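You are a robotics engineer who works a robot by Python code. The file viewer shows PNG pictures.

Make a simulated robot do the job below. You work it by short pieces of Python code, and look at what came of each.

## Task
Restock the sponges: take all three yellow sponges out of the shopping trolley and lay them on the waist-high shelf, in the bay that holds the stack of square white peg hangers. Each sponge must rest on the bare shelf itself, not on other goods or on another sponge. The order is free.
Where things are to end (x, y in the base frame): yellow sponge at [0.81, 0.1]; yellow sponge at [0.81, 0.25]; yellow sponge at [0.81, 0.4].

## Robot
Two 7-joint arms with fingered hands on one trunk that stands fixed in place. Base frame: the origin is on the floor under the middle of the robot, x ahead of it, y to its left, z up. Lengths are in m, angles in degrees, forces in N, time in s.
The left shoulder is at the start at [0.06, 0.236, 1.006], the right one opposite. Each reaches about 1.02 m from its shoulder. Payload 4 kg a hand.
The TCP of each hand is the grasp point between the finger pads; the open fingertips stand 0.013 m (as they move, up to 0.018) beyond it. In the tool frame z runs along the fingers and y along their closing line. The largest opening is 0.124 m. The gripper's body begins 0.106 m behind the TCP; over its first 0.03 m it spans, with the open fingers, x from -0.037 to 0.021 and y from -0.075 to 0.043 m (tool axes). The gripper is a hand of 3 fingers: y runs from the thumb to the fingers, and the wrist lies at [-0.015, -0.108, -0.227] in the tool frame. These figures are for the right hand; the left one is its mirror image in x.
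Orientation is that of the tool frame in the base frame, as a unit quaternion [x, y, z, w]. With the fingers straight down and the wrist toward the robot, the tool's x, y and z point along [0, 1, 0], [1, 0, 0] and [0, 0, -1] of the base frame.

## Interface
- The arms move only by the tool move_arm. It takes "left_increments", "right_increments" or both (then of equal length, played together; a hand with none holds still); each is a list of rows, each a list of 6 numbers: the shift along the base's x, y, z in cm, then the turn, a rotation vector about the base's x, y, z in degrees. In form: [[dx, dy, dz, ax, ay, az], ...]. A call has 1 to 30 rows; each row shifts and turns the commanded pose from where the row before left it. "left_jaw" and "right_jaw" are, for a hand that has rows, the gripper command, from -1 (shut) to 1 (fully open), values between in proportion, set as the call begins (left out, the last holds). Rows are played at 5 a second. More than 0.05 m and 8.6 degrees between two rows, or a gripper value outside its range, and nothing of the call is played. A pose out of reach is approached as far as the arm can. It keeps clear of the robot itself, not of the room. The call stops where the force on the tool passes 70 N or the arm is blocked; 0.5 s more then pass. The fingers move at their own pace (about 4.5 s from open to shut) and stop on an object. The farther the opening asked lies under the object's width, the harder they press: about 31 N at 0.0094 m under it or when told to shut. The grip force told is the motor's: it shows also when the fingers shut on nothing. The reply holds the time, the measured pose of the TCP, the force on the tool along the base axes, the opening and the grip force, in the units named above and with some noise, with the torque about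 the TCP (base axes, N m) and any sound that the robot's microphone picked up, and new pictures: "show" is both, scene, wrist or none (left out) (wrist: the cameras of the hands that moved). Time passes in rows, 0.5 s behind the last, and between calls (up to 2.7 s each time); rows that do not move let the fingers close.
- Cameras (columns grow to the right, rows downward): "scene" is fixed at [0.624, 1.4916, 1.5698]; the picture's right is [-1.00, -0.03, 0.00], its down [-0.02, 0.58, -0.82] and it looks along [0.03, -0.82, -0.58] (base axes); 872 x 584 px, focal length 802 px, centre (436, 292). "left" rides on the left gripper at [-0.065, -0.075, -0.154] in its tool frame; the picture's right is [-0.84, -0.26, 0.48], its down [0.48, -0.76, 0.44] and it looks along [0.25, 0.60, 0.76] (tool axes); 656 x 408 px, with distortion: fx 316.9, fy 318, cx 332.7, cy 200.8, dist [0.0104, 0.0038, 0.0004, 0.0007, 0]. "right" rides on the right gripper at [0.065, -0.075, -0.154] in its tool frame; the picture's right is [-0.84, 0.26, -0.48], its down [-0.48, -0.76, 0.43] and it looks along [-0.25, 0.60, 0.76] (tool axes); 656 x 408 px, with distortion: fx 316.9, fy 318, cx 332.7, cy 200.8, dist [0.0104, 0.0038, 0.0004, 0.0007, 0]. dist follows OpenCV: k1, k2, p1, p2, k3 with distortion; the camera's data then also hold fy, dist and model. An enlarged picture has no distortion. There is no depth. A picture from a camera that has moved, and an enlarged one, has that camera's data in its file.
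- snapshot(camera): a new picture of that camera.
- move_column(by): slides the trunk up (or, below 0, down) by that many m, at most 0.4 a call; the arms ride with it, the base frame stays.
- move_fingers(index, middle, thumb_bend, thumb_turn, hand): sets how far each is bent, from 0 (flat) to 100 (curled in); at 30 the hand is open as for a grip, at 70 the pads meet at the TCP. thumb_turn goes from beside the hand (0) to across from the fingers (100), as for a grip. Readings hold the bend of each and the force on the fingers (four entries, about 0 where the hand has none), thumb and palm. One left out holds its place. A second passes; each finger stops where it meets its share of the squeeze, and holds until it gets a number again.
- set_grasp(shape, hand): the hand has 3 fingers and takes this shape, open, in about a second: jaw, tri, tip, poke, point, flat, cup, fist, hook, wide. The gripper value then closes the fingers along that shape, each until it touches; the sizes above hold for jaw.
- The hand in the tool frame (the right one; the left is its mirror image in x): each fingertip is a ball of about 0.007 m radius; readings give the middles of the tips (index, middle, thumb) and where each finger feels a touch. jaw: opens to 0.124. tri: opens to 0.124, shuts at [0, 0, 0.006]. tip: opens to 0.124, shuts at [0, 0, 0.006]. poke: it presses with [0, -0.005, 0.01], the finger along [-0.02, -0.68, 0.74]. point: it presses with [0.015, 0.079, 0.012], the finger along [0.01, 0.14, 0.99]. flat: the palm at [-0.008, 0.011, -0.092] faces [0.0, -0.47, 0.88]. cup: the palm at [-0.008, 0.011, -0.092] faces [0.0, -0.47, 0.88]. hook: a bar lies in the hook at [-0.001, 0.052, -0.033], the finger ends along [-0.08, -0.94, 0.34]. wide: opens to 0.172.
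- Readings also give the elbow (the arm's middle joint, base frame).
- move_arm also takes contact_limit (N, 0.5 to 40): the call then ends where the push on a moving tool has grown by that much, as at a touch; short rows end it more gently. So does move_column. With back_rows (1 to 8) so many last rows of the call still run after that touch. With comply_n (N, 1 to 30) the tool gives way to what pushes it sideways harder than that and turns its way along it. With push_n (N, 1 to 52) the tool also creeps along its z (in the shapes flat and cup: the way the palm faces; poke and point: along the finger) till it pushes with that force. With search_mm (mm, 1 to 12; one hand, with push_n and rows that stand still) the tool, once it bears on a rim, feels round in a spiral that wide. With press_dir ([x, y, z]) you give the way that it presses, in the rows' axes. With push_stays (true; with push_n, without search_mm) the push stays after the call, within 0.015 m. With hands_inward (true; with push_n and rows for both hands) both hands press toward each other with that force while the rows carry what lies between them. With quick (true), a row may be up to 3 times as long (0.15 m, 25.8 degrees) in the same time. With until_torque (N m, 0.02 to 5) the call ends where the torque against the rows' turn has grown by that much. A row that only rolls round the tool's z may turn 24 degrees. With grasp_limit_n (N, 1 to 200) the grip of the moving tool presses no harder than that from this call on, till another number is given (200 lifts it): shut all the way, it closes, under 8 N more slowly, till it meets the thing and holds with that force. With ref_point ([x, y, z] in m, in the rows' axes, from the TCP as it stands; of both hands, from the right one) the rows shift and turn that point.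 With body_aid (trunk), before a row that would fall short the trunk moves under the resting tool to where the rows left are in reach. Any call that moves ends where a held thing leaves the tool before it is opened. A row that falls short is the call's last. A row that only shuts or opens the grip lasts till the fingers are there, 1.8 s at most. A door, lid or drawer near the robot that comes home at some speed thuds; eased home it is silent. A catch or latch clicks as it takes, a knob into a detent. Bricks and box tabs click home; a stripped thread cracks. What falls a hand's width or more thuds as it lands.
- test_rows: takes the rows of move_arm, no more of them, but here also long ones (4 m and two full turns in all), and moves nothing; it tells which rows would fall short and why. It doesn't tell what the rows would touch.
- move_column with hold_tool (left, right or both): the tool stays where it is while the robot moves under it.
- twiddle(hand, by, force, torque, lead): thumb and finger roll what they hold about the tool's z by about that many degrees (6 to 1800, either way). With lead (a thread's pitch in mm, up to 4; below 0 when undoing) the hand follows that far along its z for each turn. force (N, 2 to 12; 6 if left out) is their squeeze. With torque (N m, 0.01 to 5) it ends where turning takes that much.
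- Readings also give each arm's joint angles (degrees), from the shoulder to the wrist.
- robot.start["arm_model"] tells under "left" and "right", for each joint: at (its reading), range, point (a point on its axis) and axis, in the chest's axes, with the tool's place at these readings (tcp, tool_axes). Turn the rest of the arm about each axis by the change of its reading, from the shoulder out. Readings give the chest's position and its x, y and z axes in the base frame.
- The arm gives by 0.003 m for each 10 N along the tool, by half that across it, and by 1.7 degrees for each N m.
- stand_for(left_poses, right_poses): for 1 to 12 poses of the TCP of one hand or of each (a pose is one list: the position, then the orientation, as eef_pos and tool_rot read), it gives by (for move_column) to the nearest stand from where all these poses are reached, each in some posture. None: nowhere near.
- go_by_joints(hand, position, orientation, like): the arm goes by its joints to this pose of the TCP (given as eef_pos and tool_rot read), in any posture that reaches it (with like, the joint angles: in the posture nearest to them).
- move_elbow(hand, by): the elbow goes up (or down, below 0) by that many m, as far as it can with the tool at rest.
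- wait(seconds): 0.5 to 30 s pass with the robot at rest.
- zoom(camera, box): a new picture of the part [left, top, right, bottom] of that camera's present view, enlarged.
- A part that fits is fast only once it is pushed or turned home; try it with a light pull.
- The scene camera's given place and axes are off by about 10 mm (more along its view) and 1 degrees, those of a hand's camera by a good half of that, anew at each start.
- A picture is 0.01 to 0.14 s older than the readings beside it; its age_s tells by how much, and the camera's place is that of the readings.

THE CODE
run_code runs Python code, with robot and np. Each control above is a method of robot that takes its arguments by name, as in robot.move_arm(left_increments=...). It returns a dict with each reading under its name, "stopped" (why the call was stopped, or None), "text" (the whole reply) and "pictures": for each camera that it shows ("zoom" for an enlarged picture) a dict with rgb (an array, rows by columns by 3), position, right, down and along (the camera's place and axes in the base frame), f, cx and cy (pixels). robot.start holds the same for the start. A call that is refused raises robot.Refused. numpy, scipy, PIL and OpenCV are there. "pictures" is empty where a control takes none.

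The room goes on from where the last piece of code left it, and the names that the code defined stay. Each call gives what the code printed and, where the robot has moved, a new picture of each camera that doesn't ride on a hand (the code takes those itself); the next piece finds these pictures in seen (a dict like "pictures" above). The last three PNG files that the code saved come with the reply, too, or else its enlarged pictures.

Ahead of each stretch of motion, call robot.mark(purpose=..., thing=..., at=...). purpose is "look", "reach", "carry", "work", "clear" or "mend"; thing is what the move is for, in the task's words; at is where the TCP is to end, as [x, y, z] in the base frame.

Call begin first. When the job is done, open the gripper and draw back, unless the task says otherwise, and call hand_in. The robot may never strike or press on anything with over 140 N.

Request:
begin()

```text
The code runs in /workdir/runs/start0.
t: 0.0
left_eef_pos: [0.5167, 0.5049, 0.9945]
left_tool_rot: [0.707, 0.707, -0.001, 0.0]
left_wrist_force: [-0.4, 0.3, 0.2]
left_wrist_torque: [0.02, -0.01, 0.02]
left_finger_gap: 0.1236
left_gripper_force: 0.1
left_shape: jaw
left_bend: [30.0, 30.0, 30.0, 98.0]
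left_finger forces: [0.0, 0.1, 0.0, 0.0, 0.0, 0.1]
left_fingertips: [[-0.0072, 0.0689, 0.0047], [0.0092, 0.0694, 0.0055], [-0.0003, -0.0691, 0.0026]]
left_joint angles: [25.9, -0.5, -2.9, 111.7, 6.2, 27.6, -40.0]
left_elbow: [0.0892, 0.3893, 1.3731]
right_eef_pos: [0.5778, -0.0047, 1.0049]
right_tool_rot: [0.707, 0.707, -0.001, 0.0]
right_wrist_force: [0.3, -0.8, -0.6]
right_wrist_torque: [0.0, -0.01, -0.01]
right_finger_gap: 0.1239
right_gripper_force: 0.1
right_shape: jaw
right_bend: [30.0, 30.0, 30.0, 98.0]
right_finger forces: [0.1, 0.0, 0.0, 0.0, 0.0, 0.0]
right_fingertips: [[0.0079, 0.0685, 0.0049], [-0.0089, 0.0692, 0.0052], [0.0004, -0.0685, 0.0021]]
right_joint angles: [-78.9, 35.3, -59.3, 108.6, -8.3, 26.2, 31.8]
right_elbow: [0.1435, -0.1206, 1.3829]
trunk travel left (down, up): [-0.369, 0.221]
chest position: [0.0005, 0.0012, 1.0065]
chest axes: [[1.0, 0.0, -0.0013], [0.0, 1.0, -0.0012], [0.0013, 0.0012, 1.0]]
at 0 s; pictures: scene
```

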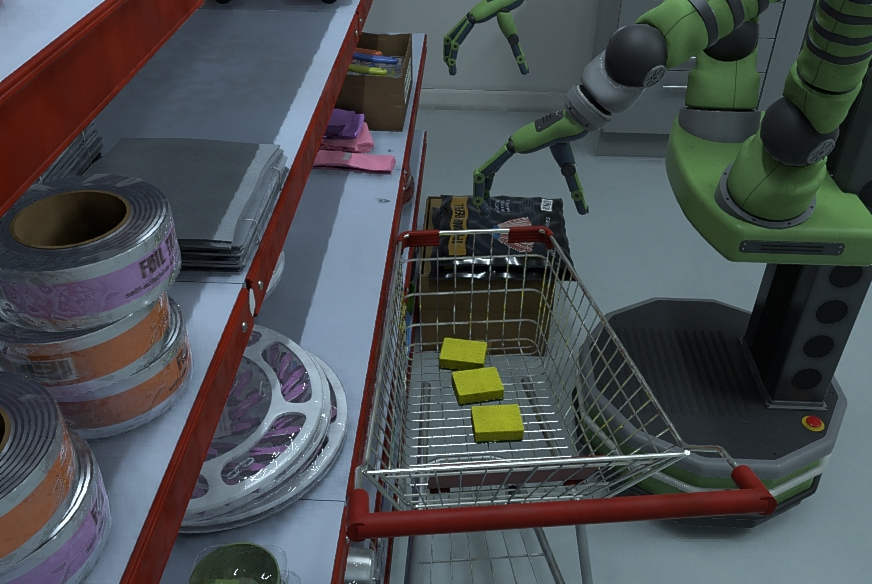

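```python
from PIL import Image
import json
s=robot.start
print(s.keys())
print({k:(v if k!='rgb' else v.shape) for k,v in s['pictures']['scene'].items()})
print(s['arm_model'])
L=robot.snapshot(camera='left'); R=robot.snapshot(camera='right')
print(L['text'])
for n,r in (('left',L),('right',R)):
    p=r['pictures'][n]
    print({k:(v if k!='rgb' else v.shape) for k,v in p.items()})
    Image.fromarray(p['rgb']).resize((1312,816),Image.LANCZOS).save(n+'0.png')
```

```text
dict_keys(['stopped', 'text', 't', 'left_eef_pos', 'left_tool_rot', 'left_wrist_force', 'left_wrist_torque', 'left_finger_gap', 'left_gripper_force', 'left_shape', 'left_bend', 'left_finger forces', 'left_fingertips', 'left_joint angles', 'left_elbow', 'right_eef_pos', 'right_tool_rot', 'right_wrist_force', 'right_wrist_torque', 'right_finger_gap', 'right_gripper_force', 'right_shape', 'right_bend', 'right_finger forces', 'right_fingertips', 'right_joint angles', 'right_elbow', 'trunk travel left (down, up)', 'chest position', 'chest axes', 'pictures', 'arm_model'])
{'position': array([0.624 , 1.4916, 1.5698]), 'right': array([-0.9994, -0.0334,  0.    ]), 'down': array([-0.0192,  0.5761, -0.8171]), 'along': array([ 0.0273, -0.8167, -0.5764]), 'f': 802.3, 'cx': 436.0, 'cy': 292.0, 'age_s': 0.06, 'rgb': (584, 872, 3)}
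{'left': {'at': [25.93, -0.54, -2.9, 111.7, 6.15, 27.63, -39.99], 'range': [[-129.0, 129.0], [-84.0, 118.0], [-147.0, 147.0], [2.0, 147.0], [-164.0, 164.0], [-115.0, 115.0], [-172.0, 172.0]], 'point': [[0.0589, 0.1756, -0.1611], [0.0587, 0.2344, 0.0006], [0.0575, 0.2747, 0.1129], [0.0893, 0.3866, 0.3687], [0.1988, 0.4412, 0.3424], [0.4053, 0.5167, 0.2181], [0.4475, 0.5168, 0.1623]], 'axis': [[-0.0012, 0.3418, 0.9398], [-0.4369, 0.8452, -0.3079], [0.0097, -0.3379, -0.9412], [-0.4819, 0.8231, -0.3005], [-0.8177, -0.2992, 0.4919], [-0.5129, 0.7666, -0.3863], [-0.6031, -0.0016, 0.7977]], 'slides': [False, False, False, False, False, False, False], 'tcp': [0.5133, 0.502, -0.0084], 'tool_axes': [[-0.0004, 1.0, 0.0017], [1.0, 0.0004, 0.0016], [0.0016, 0.0017, -1.0]]}, 'right': {'at': [-78.9, 35.28, -59.27, 108.56, -8.29, 26.23, 31.77], 'range': [[-129.0, 129.0], [-84.0, 118.0], [-147.0, 147.0], [2.0, 147.0], [-164.0, 164.0], [-115.0, 115.0], [-172.0, 172.0]], 'point': [[0.0589, -0.1776, -0.1615], [0.0587, -0.2368, 0.0001], [0.0718, -0.2068, 0.1148], [0.1387, -0.1239, 0.3749], [0.2543, -0.0826, 0.3502], [0.4667, -0.0237, 0.2269], [0.509, -0.0236, 0.1711]], 'axis': [[0.0012, 0.344, -0.939], [-0.9814, 0.1807, 0.0649], [0.1099, 0.2514, 0.9616], [-0.3661, 0.9097, -0.196], [0.841, 0.2333, -0.4882], [-0.4198, 0.8506, -0.3166], [0.6035, 0.001, -0.7974]], 'slides': [False, False, False, False, False, False, False], 'tcp': [0.5748, -0.0083, 0.0005], 'tool_axes': [[0.0001, 1.0, 0.0014], [1.0, -0.0001, 0.0021], [0.0021, 0.0014, -1.0]]}}
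taken
{'position': array([0.4408, 0.4382, 1.1491]), 'right': array([-0.2573, -0.8379, -0.4815]), 'down': array([-0.7603,  0.483 , -0.4343]), 'along': array([ 0.5965,  0.2543, -0.7613]), 'f': 316.9, 'cx': 332.7, 'cy': 200.8, 'fy': 318.0, 'dist': array([0.0104, 0.0038, 0.0004, 0.0007, 0.    ]), 'model': 'radial', 'age_s': 0.045, 'rgb': (408, 656, 3)}
{'position': array([0.5032, 0.0588, 1.158 ]), 'right': array([ 0.258 , -0.8365,  0.4833]), 'down': array([-0.7598, -0.4847, -0.4333]), 'along': array([ 0.5968, -0.2554, -0.7606]), 'f': 316.9, 'cx': 332.7, 'cy': 200.8, 'fy': 318.0, 'dist': array([0.0104, 0.0038, 0.0004, 0.0007, 0.    ]), 'model': 'radial', 'age_s': 0.039, 'rgb': (408, 656, 3)}
at 0 s; pictures: left0.png, right0.png
```

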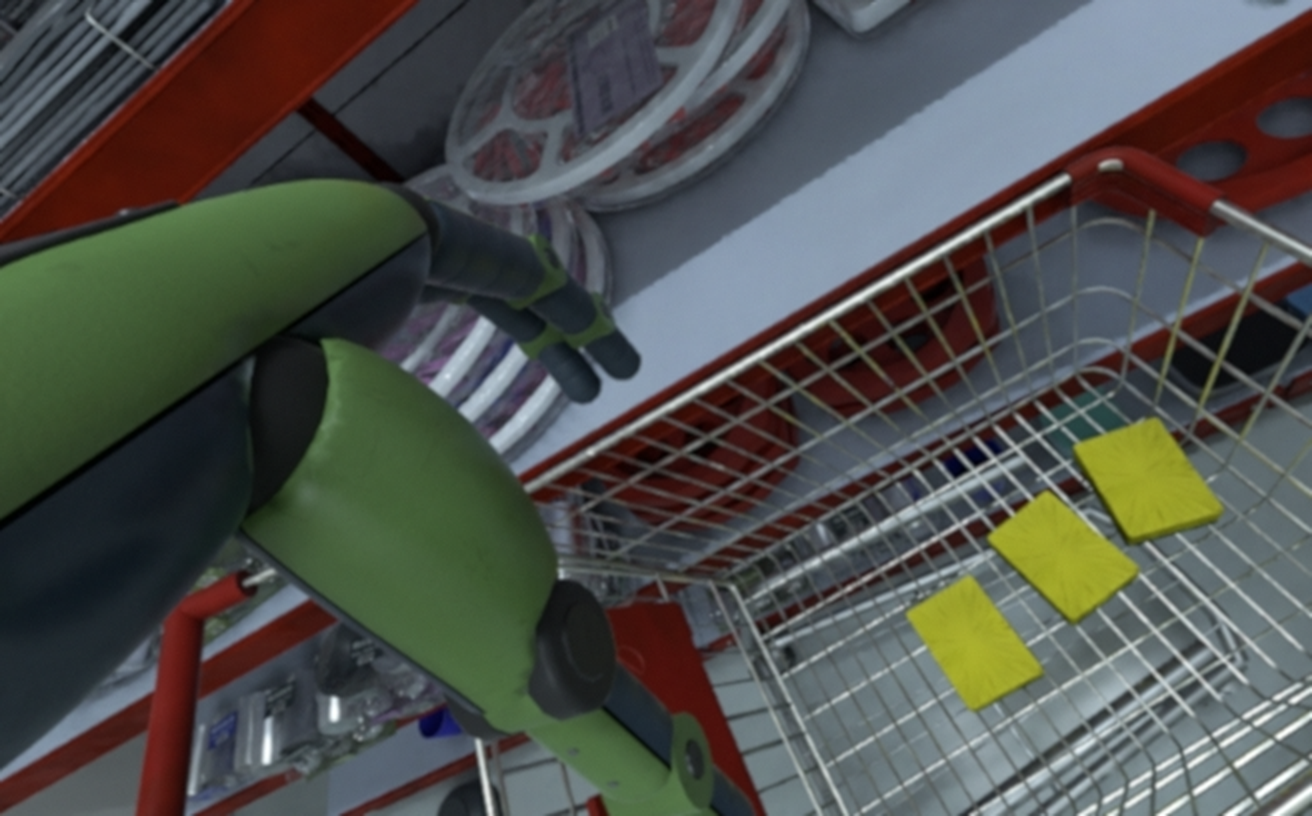

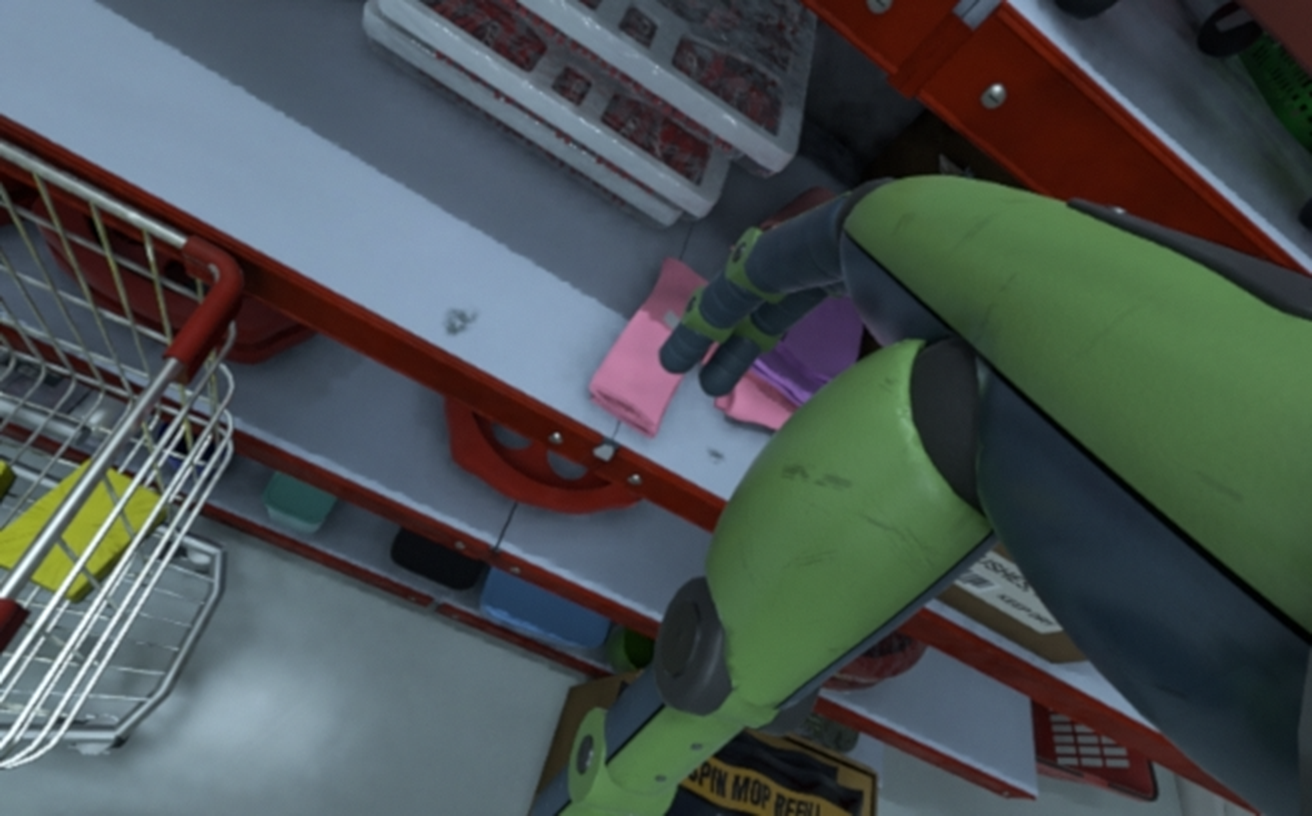

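```python
import cv2
from scipy.spatial.transform import Rotation as Rot
S0=s['pictures']['scene']; L0=L['pictures']['left']; R0=R['pictures']['right']
def zoom(cam,box,name):
    r=robot.zoom(camera=cam,box=box); p=r['pictures']['zoom']
    Image.fromarray(p['rgb']).save(name)
    print(name,{k:(v if k!='rgb' else v.shape) for k,v in p.items()})
    return p
Z1=zoom('scene',[400,320,580,460],'z1.png')
Z2=zoom('left',[430,190,640,370],'z2.png')
Z3=zoom('scene',[330,190,790,560],'z3.png')
```

```text
z1.png {'position': array([0.624 , 1.4916, 1.5698]), 'right': array([-0.9994, -0.0334,  0.    ]), 'down': array([-0.0192,  0.5761, -0.8171]), 'along': array([ 0.0273, -0.8167, -0.5764]), 'f': 3346.6, 'cx': 210.7, 'cy': -116.8, 'age_s': 0.06, 'rgb': (584, 872, 3)}
z2.png {'position': array([0.4408, 0.4382, 1.1491]), 'right': array([-0.2573, -0.8379, -0.4815]), 'down': array([-0.7603,  0.483 , -0.4343]), 'along': array([ 0.5965,  0.2543, -0.7613]), 'f': 730.8, 'cx': -101.6, 'cy': 24.7, 'age_s': 0.045, 'rgb': (412, 656, 3)}
z3.png {'position': array([0.624 , 1.4916, 1.5698]), 'right': array([-0.9994, -0.0334,  0.    ]), 'down': array([-0.0192,  0.5761, -0.8171]), 'along': array([ 0.0273, -0.8167, -0.5764]), 'f': 1266.3, 'cx': 240.3, 'cy': 161.0, 'age_s': 0.06, 'rgb': (584, 872, 3)}
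at 0 s; pictures: z1.png, z2.png, z3.png
```

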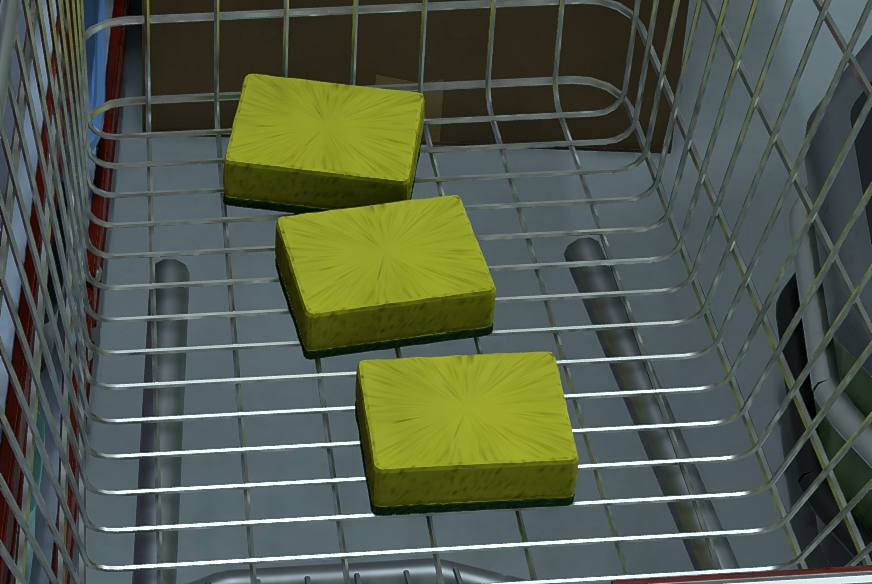

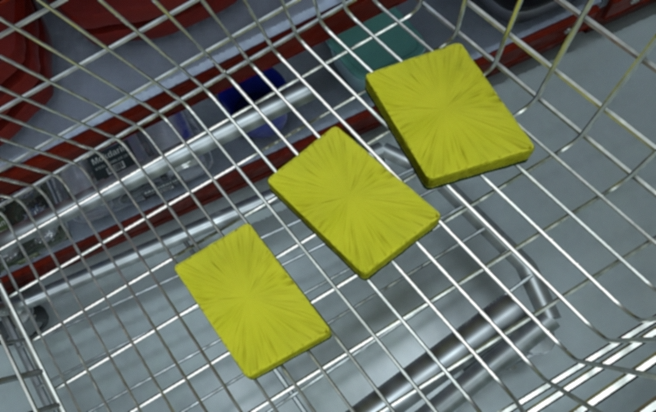

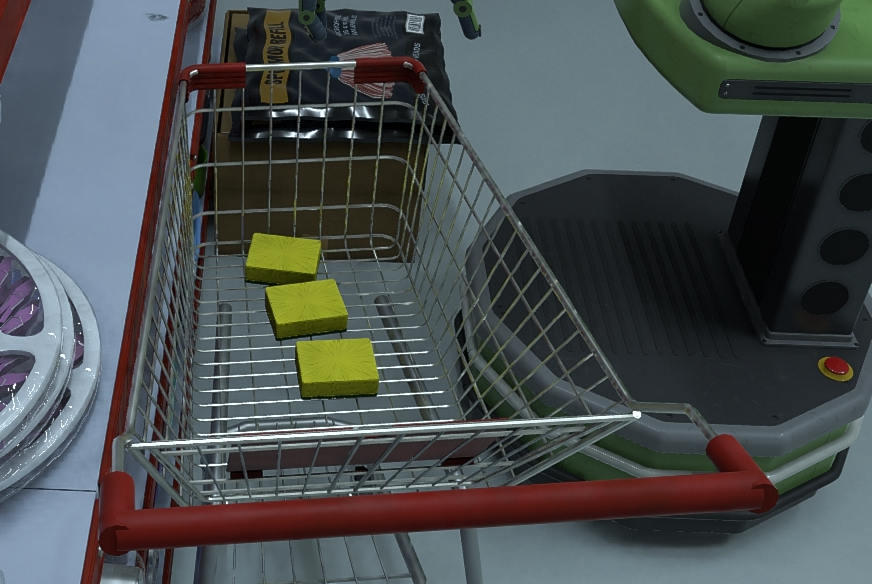

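```python
def ray(p,u,v):
    fy=p.get('fy',p['f'])
    if 'dist' in p and p['dist'] is not None:
        K=np.array([[p['f'],0,p['cx']],[0,fy,p['cy']],[0,0,1]])
        x,y=cv2.undistortPoints(np.array([[[u,v]]],float),K,np.array(p['dist'],float))[0,0]
    else:
        x=(u-p['cx'])/p['f']; y=(v-p['cy'])/fy
    d=p['along']+x*p['right']+y*p['down']
    return np.array(p['position']),d/np.linalg.norm(d)
def tri(*obs):
    A=np.zeros((3,3));b=np.zeros(3);rs=[]
    for p,u,v in obs:
        o,d=ray(p,u,v);M=np.eye(3)-np.outer(d,d);A+=M;b+=M@o;rs.append((o,M))
    X=np.linalg.solve(A,b)
    return X,[round(float(np.linalg.norm(M@(X-o))),4) for o,M in rs]
def onz(p,u,v,z):
    o,d=ray(p,u,v);return o+d*(z-o[2])/d[2]
def proj(p,X):
    X=np.array(X)-p['position'];c=np.array([X@p['right'],X@p['down'],X@p['along']])
    x,y=c[0]/c[2],c[1]/c[2]
    if 'dist' in p:
        k1,k2,p1,p2,k3=p['dist'];r2=x*x+y*y;g=1+k1*r2+k2*r2*r2
        x,y=x*g+2*p1*x*y+p2*(r2+2*x*x),y*g+p1*(r2+2*y*y)+2*p2*x*y
    return np.array([p['cx']+p['f']*x,p['cy']+p.get('fy',p['f'])*y])
np.set_printoptions(precision=4,suppress=True)
sc={'A':[(245,73),(425,92),(412,182),(224,162)],'B':[(276,216),(459,195),(495,289),(305,315)],'C':[(357,361),(553,351),(578,460),(372,471)]}
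lc={'A':[(460,42),(534,146),(428,181),(366,77)],'B':[(335,126),(439,215),(365,275),(268,180)],'C':[(248,223),(331,332),(251,377),(175,267)]}
SP={}
for k in sc:
    P=[]
    for a,b in zip(sc[k],lc[k]):
        X,e=tri((Z1,*a),(Z2,*b));P.append(X);print(k,X,e)
    P=np.array(P);SP[k]=P
    d=(P[0]-P[1]+P[3]-P[2])/2;w=(P[3]-P[0]+P[2]-P[1])/2
    print(' centre',P.mean(0),'len',np.linalg.norm(d),'wid',np.linalg.norm(w),'yaw',np.degrees(np.arctan2(d[1],d[0])),np.degrees(np.arctan2(-w[0],w[1])))
# trolley far corner, shelf side
print('red end on front rim',tri((Z3,246,68),(L0,1213/2,208/2),(R0,175/2,362/2)))
print('red end side rim',tri((Z3,184,85),(L0,1068/2,180/2),(R0,186/2,243/2)))
print('red end 2',tri((Z3,355,65),(R0,10/2,600/2)))
print('stain',tri((S0,382,200),(R0,459/2,321/2)))
print('pink corner',tri((S0,392,172),(R0,590/2,395/2)))
for n,t in (('li',[0.5167+.0689,0.5049-.0072,.9945-.0047]),('lt',[0.5167-.069,0.5049,.992]),('ri',[0.5778+.0685,-.0047+.008,1.0]),('rt',[.5778-.0685,-.0047,1.003])):
    print(n,proj(S0,t),proj(L0 if n[0]=='l' else R0,t)*2)
Z4=zoom('scene',[430,0,600,100],'z4.png')
Z5=zoom('scene',[450,130,610,230],'z5.png')
Z6=zoom('scene',[180,100,450,380],'z6.png')
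```

```text
A [0.6417 0.2439 0.5737] [0.0089, 0.0089]
A [0.5589 0.2562 0.5772] [0.0056, 0.0056]
A [0.5653 0.3168 0.5728] [0.0061, 0.0061]
A [0.6493 0.3044 0.569 ] [0.0094, 0.0094]
 centre [0.6038 0.2803 0.5731] len 0.08434541976111022 wid 0.06115428239573905 yaw -8.440677029008256 -6.62107406640247
B [0.6253 0.3419 0.5704] [0.0084, 0.0084]
B [0.5442 0.3242 0.5723] [0.0059, 0.0059]
B [0.5291 0.3817 0.5675] [0.0063, 0.0063]
B [0.6114 0.4004 0.5646] [0.0082, 0.0082]
 centre [0.5775 0.362  0.5687] len 0.0837806807316102 wid 0.05996562243185637 yaw 12.55978317671494 14.008660108148971
C [0.5891 0.4282 0.5648] [0.0076, 0.0076]
C [0.5056 0.4187 0.5662] [0.0058, 0.0058]
C [0.498  0.4778 0.5599] [0.0055, 0.0055]
C [0.5825 0.4892 0.5601] [0.0079, 0.0079]
 centre [0.5438 0.4535 0.5628] len 0.08463475376672334 wid 0.06071988162231439 yaw 7.099387609311544 6.731825319194121
red end on front rim (array([0.6579, 0.2082, 0.7835]), [0.013, 0.015, 0.0077])
red end side rim (array([0.7265, 0.2475, 0.7833]), [0.0132, 0.0129, 0.007])
red end 2 (array([0.5301, 0.1787, 0.7875]), [0.0, 0.0])
stain (array([0.7706, 0.0902, 0.7952]), [0.0095, 0.0095])
pink corner (array([ 0.7595, -0.0087,  0.808 ]), [0.0079, 0.0079])
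li [486.1521 223.3791] [635.7902 366.8628]
lt [583.9637 226.2546] [747.1449 834.9109]
ri [450.2445  88.2459] [685.5464 362.9184]
rt [521.4455  86.0868] [572.0026 835.1881]
z4.png {'position': array([0.624 , 1.4916, 1.5698]), 'right': array([-0.9994, -0.0334,  0.    ]), 'down': array([-0.0192,  0.5761, -0.8171]), 'along': array([ 0.0273, -0.8167, -0.5764]), 'f': 4115.1, 'cx': 30.8, 'cy': 1497.8, 'age_s': 0.06, 'rgb': (584, 872, 3)}
z5.png {'position': array([0.624 , 1.4916, 1.5698]), 'right': array([-0.9994, -0.0334,  0.    ]), 'down': array([-0.0192,  0.5761, -0.8171]), 'along': array([ 0.0273, -0.8167, -0.5764]), 'f': 4372.3, 'cx': -76.3, 'cy': 902.4, 'age_s': 0.06, 'rgb': (584, 872, 3)}
z6.png {'position': array([0.624 , 1.4916, 1.5698]), 'right': array([-0.9994, -0.0334,  0.    ]), 'down': array([-0.0192,  0.5761, -0.8171]), 'along': array([ 0.0273, -0.8167, -0.5764]), 'f': 1673.3, 'cx': 688.4, 'cy': 400.5, 'age_s': 0.06, 'rgb': (584, 872, 3)}
at 0 s; pictures: z4.png, z5.png, z6.png
```

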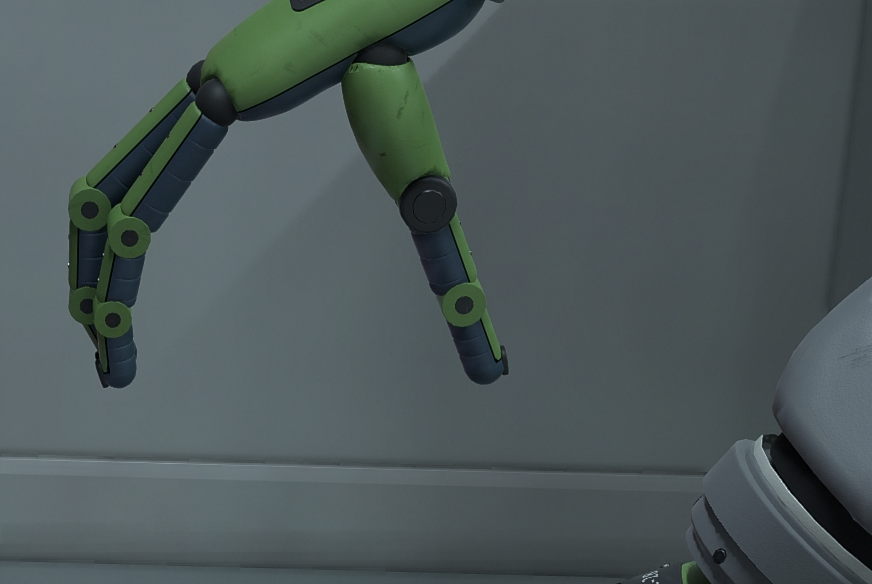

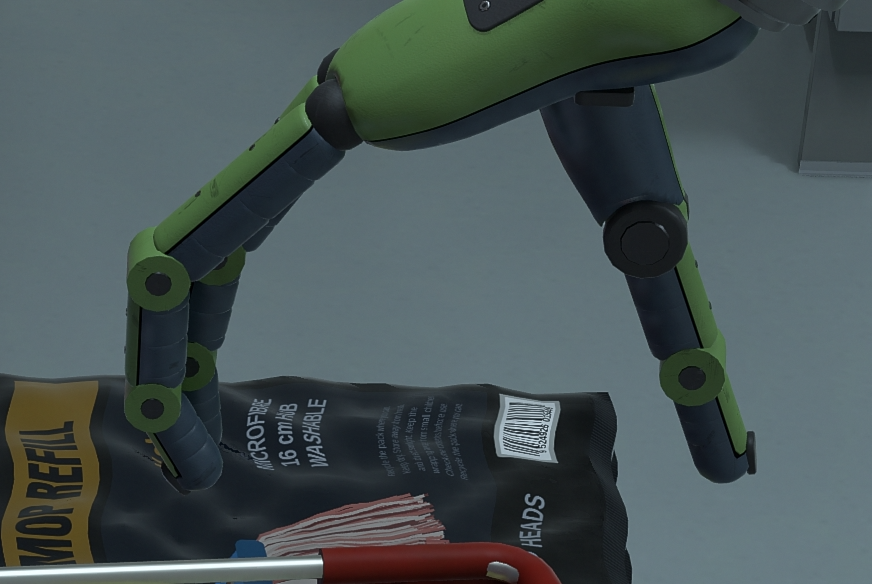

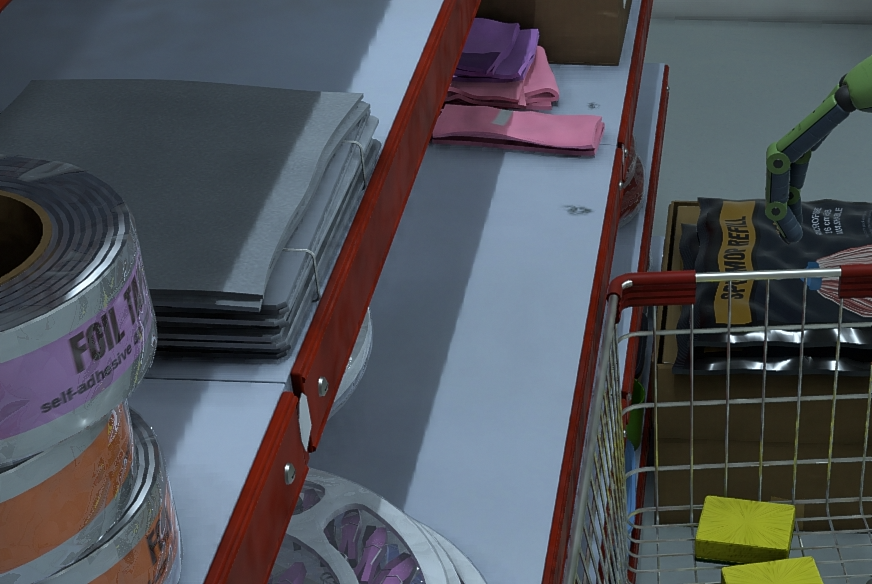

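```python
from scipy.optimize import least_squares
def toolR(r,h): return Rot.from_quat(r[h+'_tool_rot']).as_matrix()
def tips(r,h): return np.array(r[h+'_eef_pos'])+np.array(r[h+'_fingertips'])@toolR(r,h).T
def tag(p,cam,r=None):
    p['cam']=cam; p['Rt']=np.eye(3) if cam=='scene' else toolR(r,cam); return p
for p in (S0,Z1,Z3,Z4,Z5,Z6): tag(p,'scene')
tag(L0,'left',s);tag(Z2,'left',s);tag(R0,'right',s)
IDX={'scene':0,'left':6,'right':12}
CAL=np.zeros(18)
def cor(p,c=None):
    c=CAL if c is None else c
    i=IDX[p['cam']];q=dict(p)
    dR=Rot.from_rotvec(p['Rt']@c[i+3:i+6]).as_matrix()
    q['position']=p['position']+p['Rt']@c[i:i+3]
    for k in ('right','down','along'): q[k]=dR@p[k]
    return q
tl=tips(s,'left');tr=tips(s,'right')
known=[(Z4,119,370,tr[0]),(Z4,483,364,tr[2]),(Z5,721,458,tl[2]),(Z5,198,467,tl[1]),
(L0,310.3,180,tl[0]),(L0,290.3,192,tl[1]),(R0,338.5,177.3,tr[0]),(R0,358.5,189.3,tr[1])]
shared=[[(Z1,*a),(Z2,*b)] for k in sc for a,b in zip(sc[k],lc[k])]
shared+=[[(Z3,246,68),(L0,1213/2,208/2),(R0,175/2,362/2)],[(Z6,613,296),(L0,1068/2,180/2),(R0,186/2,243/2)],[(Z6,577,210),(R0,459/2,321/2)],[(Z6,593,105),(R0,715/2,455/2)],[(Z3,355,65),(R0,10/2,600/2)]]
def resid(c):
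    out=list(c/np.array(([.01,.015,.012]+[np.radians(1)]*3)+([.006]*3+[np.radians(.6)]*3)*2))
    for p,u,v,X in known:
        o,d=ray(cor(p,c),u,v);e=np.cross(d,X-o);out+=list(e/0.001)
    for ob in shared:
        rs=[ray(cor(p,c),u,v) for p,u,v in ob]
        A=sum(np.eye(3)-np.outer(d,d) for o,d in rs);b=sum((np.eye(3)-np.outer(d,d))@o for o,d in rs)
        X=np.linalg.solve(A,b)
        for o,d in rs: out+=list(np.cross(d,X-o)/0.0012)
    return np.array(out)
res=least_squares(resid,np.zeros(18),x_scale=0.01);CAL=res.x
print(res.cost,CAL.reshape(3,6)[:,:3],np.degrees(CAL.reshape(3,6)[:,3:]))
def T(*obs): return tri(*[(cor(p),u,v) for p,u,v in obs])
for ob in shared[12:]: print(T(*ob))
for k in sc:
    P=np.array([T((Z1,*a),(Z2,*b))[0] for a,b in zip(sc[k],lc[k])]);SP[k]=P
    d=(P[0]-P[1]+P[3]-P[2])/2;w=(P[3]-P[0]+P[2]-P[1])/2
    print(k,P,'\n centre',P.mean(0),'len',np.linalg.norm(d),'wid',np.linalg.norm(w),'yaw',np.degrees(np.arctan2(d[1],d[0])),np.degrees(np.arctan2(-w[0],w[1])))
# thickness
for dz in (.025,.03,.035): print(dz,proj(cor(Z1),SP['C'][3]-[0,0,dz]),proj(cor(Z1),SP['C'][2]-[0,0,dz]))
```

```text
8.79180370707014 [[-0.0048  0.0134 -0.003 ]
 [-0.0021 -0.0047  0.0033]
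 [-0.0022 -0.0007 -0.0019]] [[ 0.8084  0.7386  0.6461]
 [-0.2015 -0.3267  0.4329]
 [ 0.4142 -0.0995  0.4062]]
(array([0.6612, 0.2059, 0.7599]), [0.0006, 0.0006, 0.0004])
(array([0.7317, 0.2458, 0.7621]), [0.0015, 0.0012, 0.0008])
(array([0.7807, 0.0899, 0.7603]), [0.0002, 0.0002])
(array([ 0.7859, -0.1341,  0.7629]), [0.0004, 0.0004])
(array([0.5293, 0.1858, 0.7573]), [0.0005, 0.0005])
A [[0.6468 0.2223 0.5181]
 [0.5591 0.2348 0.5211]
 [0.5654 0.3019 0.5207]
 [0.654  0.289  0.5169]] 
 centre [0.6063 0.262  0.5192] len 0.08909588836877404 wid 0.06723726282143622 yaw -8.151802719229334 -5.767820672481583
B [[0.6283 0.3297 0.5203]
 [0.543  0.3098 0.5205]
 [0.5267 0.3724 0.5191]
 [0.6131 0.3928 0.5174]] 
 centre [0.5778 0.3512 0.5193] len 0.08820795502701467 wid 0.06479222794962433 yaw 13.20905829696144 14.041616998898334
C [[0.5895 0.4226 0.5189]
 [0.5019 0.4123 0.52  ]
 [0.4938 0.4755 0.5166]
 [0.5821 0.4876 0.517 ]] 
 centre [0.5418 0.4495 0.5181] len 0.08864671468283133 wid 0.0646087311796002 yaw 7.262455750266742 6.9032805076886605
0.025 [370.5376 511.7475] [572.9965 500.1568]
0.03 [370.0731 519.7681] [572.1276 508.1599]
0.035 [369.6106 527.7565] [571.2622 516.131 ]
at 0 s; pictures: none, as the robot has not moved
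```

```python
Z7=tag(zoom('scene',[300,0,450,100],'z7.png'),'scene')
Z8=tag(zoom('right',[400,0,600,125],'z8.png'),'right',s)
Z9=tag(zoom('left',[60,240,330,408],'z9.png'),'left',s)
def line3(o1,o2):
    pl=[]
    for p,a,b in (o1,o2):
        o,d1=ray(cor(p),*a);_,d2=ray(cor(p),*b);n=np.cross(d1,d2);n/=np.linalg.norm(n);pl.append((n,n@o))
    for y in (0,.25,.5,.75):
        print('   ',np.linalg.solve(np.array([pl[0][0],pl[1][0],[0,1,0]]),[pl[0][1],pl[1][1],y]))
print('upper beam bottom edge');line3((Z6,(478,10),(312,450)),(R0,(920/2,100/2),(1050/2,195/2)))
print('upper beam bottom edge L');line3((Z6,(478,10),(312,450)),(L0,(415/2,0),(195/2,195/2)))
print('upper beam top edge');line3((Z6,(443,0),(290,378)),(R0,(1005/2,2/2),(1310/2,268/2)))
print('shelf front edge')
for u,v in ((636,40),(612,170),(545,583)): print(onz(cor(Z6),u,v,.76))
for u,v in ((0,115),(725,500)): print(onz(cor(R0),u/2,v/2,.76))
for u,v in ((520,475),(1310,15)): print(onz(cor(L0),u/2,v/2,.76))
print('seams',onz(cor(Z6),610,146,.76),onz(cor(Z3),95,490,.76))
print('round hangers',[onz(cor(L0),u/2,v/2,.77) for u,v in ((610,270),(570,410),(520,455),(700,180),(780,100),(810,20),(860,35))])
print('round hangers scene',[onz(cor(S0),u,v,.78) for u,v in ((347,410),(330,368),(320,475))])
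print('square',[onz(cor(R0),u/2,v/2,.77) for u,v in ((365,35),(670,225))])
print('pink',[onz(cor(R0),u/2,v/2,.77) for u,v in ((590,392),(668,260))])
```

```text
z7.png {'position': array([0.624 , 1.4916, 1.5698]), 'right': array([-0.9994, -0.0334,  0.    ]), 'down': array([-0.0192,  0.5761, -0.8171]), 'along': array([ 0.0273, -0.8167, -0.5764]), 'f': 4663.8, 'cx': 790.6, 'cy': 1697.5, 'age_s': 0.06, 'rgb': (584, 872, 3)}
z8.png {'position': array([0.5032, 0.0588, 1.158 ]), 'right': array([ 0.258 , -0.8365,  0.4833]), 'down': array([-0.7598, -0.4847, -0.4333]), 'along': array([ 0.5968, -0.2554, -0.7606]), 'f': 1049.3, 'cx': -220.2, 'cy': 659.2, 'age_s': 0.039, 'rgb': (412, 656, 3)}
z9.png {'position': array([0.4408, 0.4382, 1.1491]), 'right': array([-0.2573, -0.8379, -0.4815]), 'down': array([-0.7603,  0.483 , -0.4343]), 'along': array([ 0.5965,  0.2543, -0.7613]), 'f': 776.3, 'cx': 662.6, 'cy': -93.1, 'age_s': 0.045, 'rgb': (412, 656, 3)}
upper beam bottom edge
    [0.8316 0.     1.0415]
    [0.8387 0.25   1.0271]
    [0.8457 0.5    1.0126]
    [0.8527 0.75   0.9982]
upper beam bottom edge L
    [0.8268 0.     1.0531]
    [0.8292 0.25   1.0498]
    [0.8316 0.5    1.0465]
    [0.834  0.75   1.0432]
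upper beam top edge
    [0.8417 0.     1.0908]
    [0.8424 0.25   1.0872]
    [0.8431 0.5    1.0836]
    [0.8438 0.75   1.08  ]
shelf front edge
[ 0.7517 -0.3121  0.76  ]
[0.7537 0.0059 0.76  ]
[0.751  0.6233 0.76  ]
[0.7503 0.3608 0.76  ]
[ 0.7547 -0.1542  0.76  ]
[0.7517 0.7076 0.76  ]
[0.7492 0.0882 0.76  ]
seams [ 0.76   -0.0459  0.76  ] [0.7546 0.8487 0.76  ]
round hangers [array([0.9031, 0.5667, 0.77  ]), array([0.7773, 0.6407, 0.77  ]), array([0.7627, 0.6975, 0.77  ]), array([0.9401, 0.4542, 0.77  ]), array([0.9722, 0.3563, 0.77  ]), array([1.0515, 0.2903, 0.77  ]), array([0.9844, 0.2698, 0.77  ])]
round hangers scene [array([0.7685, 0.7089, 0.78  ]), array([0.8052, 0.6235, 0.78  ]), array([0.787 , 0.8265, 0.78  ])]
square [array([0.9764, 0.2701, 0.77  ]), array([ 0.9904, -0.0246,  0.77  ])]
pink [array([ 0.7754, -0.0171,  0.77  ]), array([ 0.9471, -0.0354,  0.77  ])]
at 0 s; pictures: z7.png, z8.png, z9.png
```

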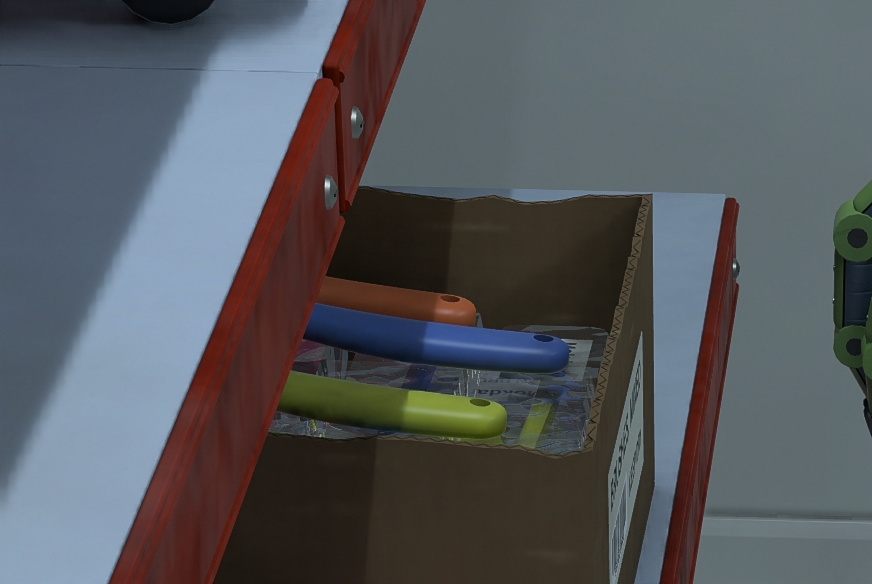

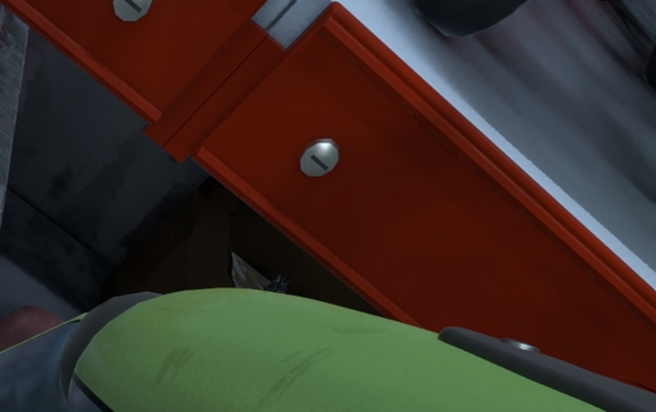

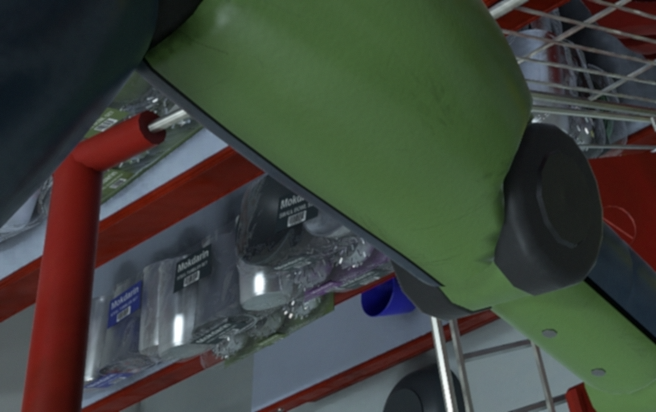

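```python
print('bolt',T((Z7,357,122),(Z8,320,158)),T((Z7,331,191),(Z8,132,4)))
print('beam bottom',T((Z7,346,213),(Z8,193,157)))
print('handle sleeve',T((Z3,116,476),(Z9,150,128)))
print('far side rim');line3((Z3,(184,90),(128,432)),(L0,(1065/2,182/2),(530/2,487/2)))
for z in (.76,.8,.84):
    print(z,[onz(cor(Z3),u,v,z) for u,v in ((418,65),(425,80),(530,240),(636,412),(128,442),(770,490))])
print('floor',[onz(cor(Z1),u,v,.49) for u,v in ((100,165),(620,145),(100,567),(770,532))])
print('near rim in left cam',[onz(cor(L0),1290/2,800/2,z) for z in (.7,.76,.8)])
```

```text
bolt (array([ 0.8317, -0.0836,  1.0656]), [0.0001, 0.0001]) (array([ 0.8316, -0.0127,  1.0647]), [0.0006, 0.0006])
beam bottom (array([ 0.8331, -0.0563,  1.0439]), [0.0003, 0.0003])
handle sleeve (array([0.7234, 0.9143, 0.8553]), [0.0021, 0.0021])
far side rim
    [0.7289 0.     0.7615]
    [0.731  0.25   0.7611]
    [0.733  0.5    0.7606]
    [0.7351 0.75   0.7601]
0.76 [array([0.4526, 0.1854, 0.76  ]), array([0.4466, 0.219 , 0.76  ]), array([0.3631, 0.513 , 0.76  ]), array([0.3046, 0.7403, 0.76  ]), array([0.7342, 0.7977, 0.76  ]), array([0.2141, 0.819 , 0.76  ])]
0.8 [array([0.4609, 0.2508, 0.8   ]), array([0.4552, 0.2827, 0.8   ]), array([0.3758, 0.5621, 0.8   ]), array([0.3202, 0.7782, 0.8   ]), array([0.7285, 0.8328, 0.8   ]), array([0.2342, 0.853 , 0.8   ])]
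0.84 [array([0.4691, 0.3162, 0.84  ]), array([0.4637, 0.3465, 0.84  ]), array([0.3885, 0.6113, 0.84  ]), array([0.3358, 0.8161, 0.84  ]), array([0.7228, 0.8678, 0.84  ]), array([0.2542, 0.887 , 0.84  ])]
floor [array([0.7159, 0.2633, 0.49  ]), array([0.4601, 0.2331, 0.49  ]), array([0.6972, 0.524 , 0.49  ]), array([0.4091, 0.4877, 0.49  ])]
near rim in left cam [array([0.4021, 0.3569, 0.7   ]), array([0.4067, 0.3676, 0.76  ]), array([0.4097, 0.3747, 0.8   ])]
at 0 s; pictures: none, as the robot has not moved
```

```python
from scipy.interpolate import BSpline
from scipy.spatial.transform import Slerp
RD=Rot.from_matrix(np.array([[0,1,0],[1,0,0],[0,0,-1.]]))
def ori(yaw,roll=0,pitch=0): return Rot.from_euler('z',yaw,degrees=True)*Rot.from_euler('y',pitch,degrees=True)*Rot.from_euler('x',-roll,degrees=True)*RD
last=s
def cur(): return np.array(last['left_eef_pos']),Rot.from_quat(last['left_tool_rot'])
def path(ctrl,R1,p0=None,R0_=None,turn=(0,1),step=.042,astep=7.5,nmin=3):
    # smooth B-spline through the control polygon, eased at both ends; the turn is spread over the given share of the way
    if p0 is None: p0,R0_=cur()
    C=np.array([p0]+[np.array(c,float) for c in ctrl]);k=min(2,len(C)-1)
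    kn=np.r_[[0]*k,np.linspace(0,1,len(C)-k+1),[1]*k]
    P=BSpline(kn,C,k)(np.linspace(0,1,600))
    sl=np.r_[0,np.cumsum(np.linalg.norm(np.diff(P,axis=0),axis=1))];u=sl/sl[-1]
    w=np.clip((u-turn[0])/(turn[1]-turn[0]),0,1);w=.5*w+.5*w*w*(3-2*w)
    rv=(R1*R0_.inv()).as_rotvec();ang=np.degrees(np.linalg.norm(rv))
    cost=np.r_[0,np.cumsum(np.maximum(np.diff(sl)/step,np.diff(w)*ang/astep))]
    n=nmin
    while True:
        v=np.minimum(1,np.minimum((np.arange(n)+1)/3,(n-np.arange(n))/4))
        if v.sum()>=cost[-1]: break
        n+=1
    c=np.r_[0,np.cumsum(v)]/v.sum()*cost[-1]
    Q=np.stack([np.interp(c,cost,P[:,i]) for i in range(3)],1);W=np.interp(c,cost,w)
    rows=np.c_[np.diff(Q,axis=0)*100,np.outer(np.diff(W),np.degrees(rv))]
    return rows.round(4).tolist(),[(q,Rot.from_rotvec(rv*x)*R0_) for q,x in zip(Q,W)]
# clearance model
def seg(a,b,n=40): return np.linspace(a,b,n)
top=np.array([[.452,.178,.76],[.731,.215,.76],[.735,.80,.76],[.305,.74,.76]]);bot=np.array([[.462,.19,.49],[.72,.22,.49],[.70,.66,.49],[.375,.62,.49]])
WALL=np.vstack([seg(top[i]*t+bot[i]*(1-t),top[(i+1)%4]*t+bot[(i+1)%4]*(1-t),70) for i in range(4) for t in np.linspace(0,1,30)])
BEAM=np.vstack([seg([.828,-.2,z],[.828,.9,z],120) for z in (1.04,1.065,1.09,1.13)])
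BODY={'wrist':([.015,-.108,-.227],.046),'flange':([.015,-.066,-.171],.045),'cam':([-.065,-.075,-.154],.025),'palm':([.005,-.01,-.12],.035),'knuckle':([0,.035,-.1],.028),'pip':([0,.078,-.05],.02),'tip':([0,.069,.005],.012),'thumb':([0,-.069,.002],.009)}
def clear(poses,held=None):
    out={}
    B=dict(BODY)
    if held is not None:
        for i,h in enumerate(held): B['sp%d'%i]=(h,0)
    for n,(c,r) in B.items():
        X=np.array([p+R_.apply(c) for p,R_ in poses]);X=np.vstack([seg(a,b,4) for a,b in zip(X[:-1],X[1:])])
        out[n]=(round(float(np.linalg.norm(X[:,None]-WALL[None],axis=2).min()-r),3),round(float(np.linalg.norm(X[:,None]-BEAM[None],axis=2).min()-r),3))
    return out
RA=ori(-7.5,15);gA=np.array([.606,.262,.508]);preA=gA-RA.apply([0,0,.085])
rows,poses=path([gA-RA.apply([0,0,.30]),preA],RA,turn=(0,.7))
print(len(rows),clear(poses+[(gA,RA)]))
print(robot.test_rows(left_increments=rows)['text'])
def big(seq):
    p,R_=cur();o=[]
    for q,Q in seq:
        o.append(list((np.array(q)-p)*100)+list(np.degrees((Q*R_.inv()).as_rotvec())));p,R_=np.array(q),Q
    return o
print(robot.test_rows(left_increments=big([(gA,RA),([.6,.3,.83],RA),([.81,.1,.78],ori(0,15)),([.6,.35,.85],ori(-60)),([.578,.351,.508],ori(-76.5)),([.6,.35,.85],ori(-60)),([.81,.25,.78],ori(0)),([.56,.45,.85],ori(-60)),([.542,.45,.508],ori(-83)),([.56,.45,.85],ori(-60)),([.81,.4,.78],ori(0))]))['text'])
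```

```text
14 {'wrist': (0.049, 0.29), 'flange': (0.08, 0.264), 'cam': (0.033, 0.301), 'palm': (0.061, 0.236), 'knuckle': (0.047, 0.206), 'pip': (0.016, 0.191), 'tip': (0.025, 0.229), 'thumb': (0.063, 0.358)}
every row is in reach
left fingertips at the last pose, as now bent (base frame): [[0.674, 0.264, 0.589], [0.676, 0.281, 0.584], [0.538, 0.291, 0.589]]
every row is in reach
left fingertips at the last pose, as now bent (base frame): [[0.877, 0.391, 0.776], [0.877, 0.408, 0.776], [0.739, 0.398, 0.779]]
at 0 s; pictures: scene
```

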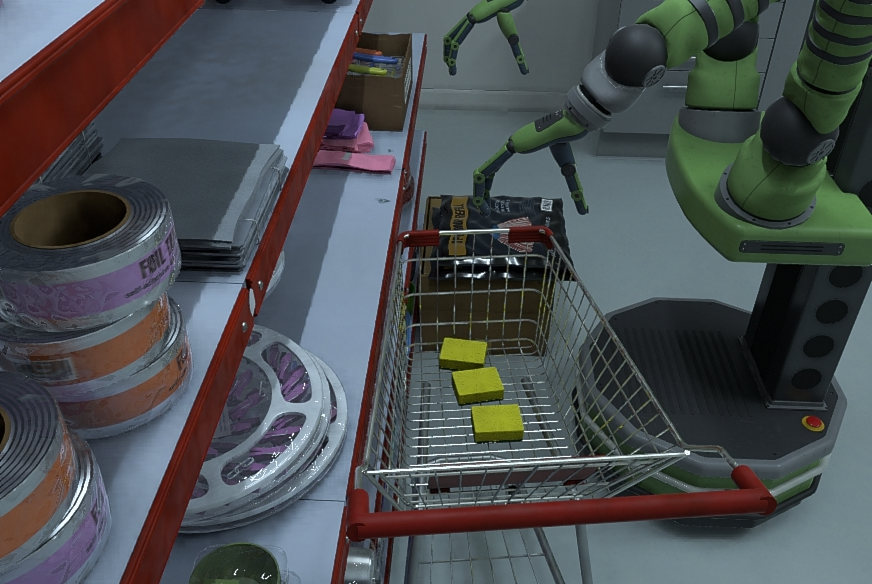

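```python
def brief(r):
    print('stopped',r['stopped'],'t',r['t'])
    for k in ('left_eef_pos','left_tool_rot','left_wrist_force','left_finger_gap','left_gripper_force','left_finger forces','left_fingertips','left_joint angles','left_elbow','chest position'): print(' ',k,r.get(k))
    for ln in r['text'].split('\n'):
        if any(w in ln.lower() for w in ('sound','heard','touch','thud','short','stop')): print('  >>',ln)
def mv(rows,**kw):
    global last
    r=robot.move_arm(left_increments=rows,**kw);last=r;brief(r);return r
def handpic(name):
    r=robot.snapshot(camera='left');p=tag(r['pictures']['left'],'left',last)
    Image.fromarray(p['rgb']).resize((1312,816),Image.LANCZOS).save(name);return p
def overlay(p,name,scale=2,polys=None):
    im=cv2.resize(p['rgb'],None,fx=scale,fy=scale,interpolation=cv2.INTER_CUBIC)
    for P in (polys if polys is not None else SP.values()):
        for X in P:
            u=proj(cor(p),X)*scale
            if np.all(np.abs(u)<5000): cv2.circle(im,tuple(int(round(a)) for a in u),4,(255,0,255),1)
    Image.fromarray(im).save(name)
robot.mark(purpose='reach',thing='yellow sponge',at=gA.tolist())
r=mv(rows)
L1=handpic('l1.png');overlay(L1,'l1.png')
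Y1=tag(zoom('scene',[390,270,570,400],'y1.png'),'scene');overlay(Y1,'y1.png',1,[tips(last,'left')])
r1=last
```

```text
stopped None t 4.3
  left_eef_pos [0.6077, 0.2851, 0.5915]
  left_tool_rot [0.746, 0.653, -0.099, 0.086]
  left_wrist_force [0.1, 0.1, 0.0]
  left_finger_gap 0.1235
  left_gripper_force 0.2
  left_finger forces [0.1, 0.1, 0.1, 0.0, 0.0, 0.0]
  left_fingertips [[-0.0072, 0.0689, 0.0047], [0.0092, 0.0694, 0.0055], [-0.0003, -0.0691, 0.0026]]
  left_joint angles [47.1, 58.8, 29.4, 109.6, 17.8, -14.8, -64.7]
  left_elbow [0.3178, 0.5298, 1.087]
  chest position [0.0033, 0.0004, 1.0051]
y1.png {'position': array([0.624 , 1.4916, 1.5698]), 'right': array([-0.9994, -0.0334,  0.    ]), 'down': array([-0.0192,  0.5761, -0.8171]), 'along': array([ 0.0273, -0.8167, -0.5764]), 'f': 3604.0, 'cx': 238.3, 'cy': 98.8, 'age_s': 0.096, 'rgb': (584, 872, 3)}
at 4 s; pictures: scene, l1.png, y1.png
```

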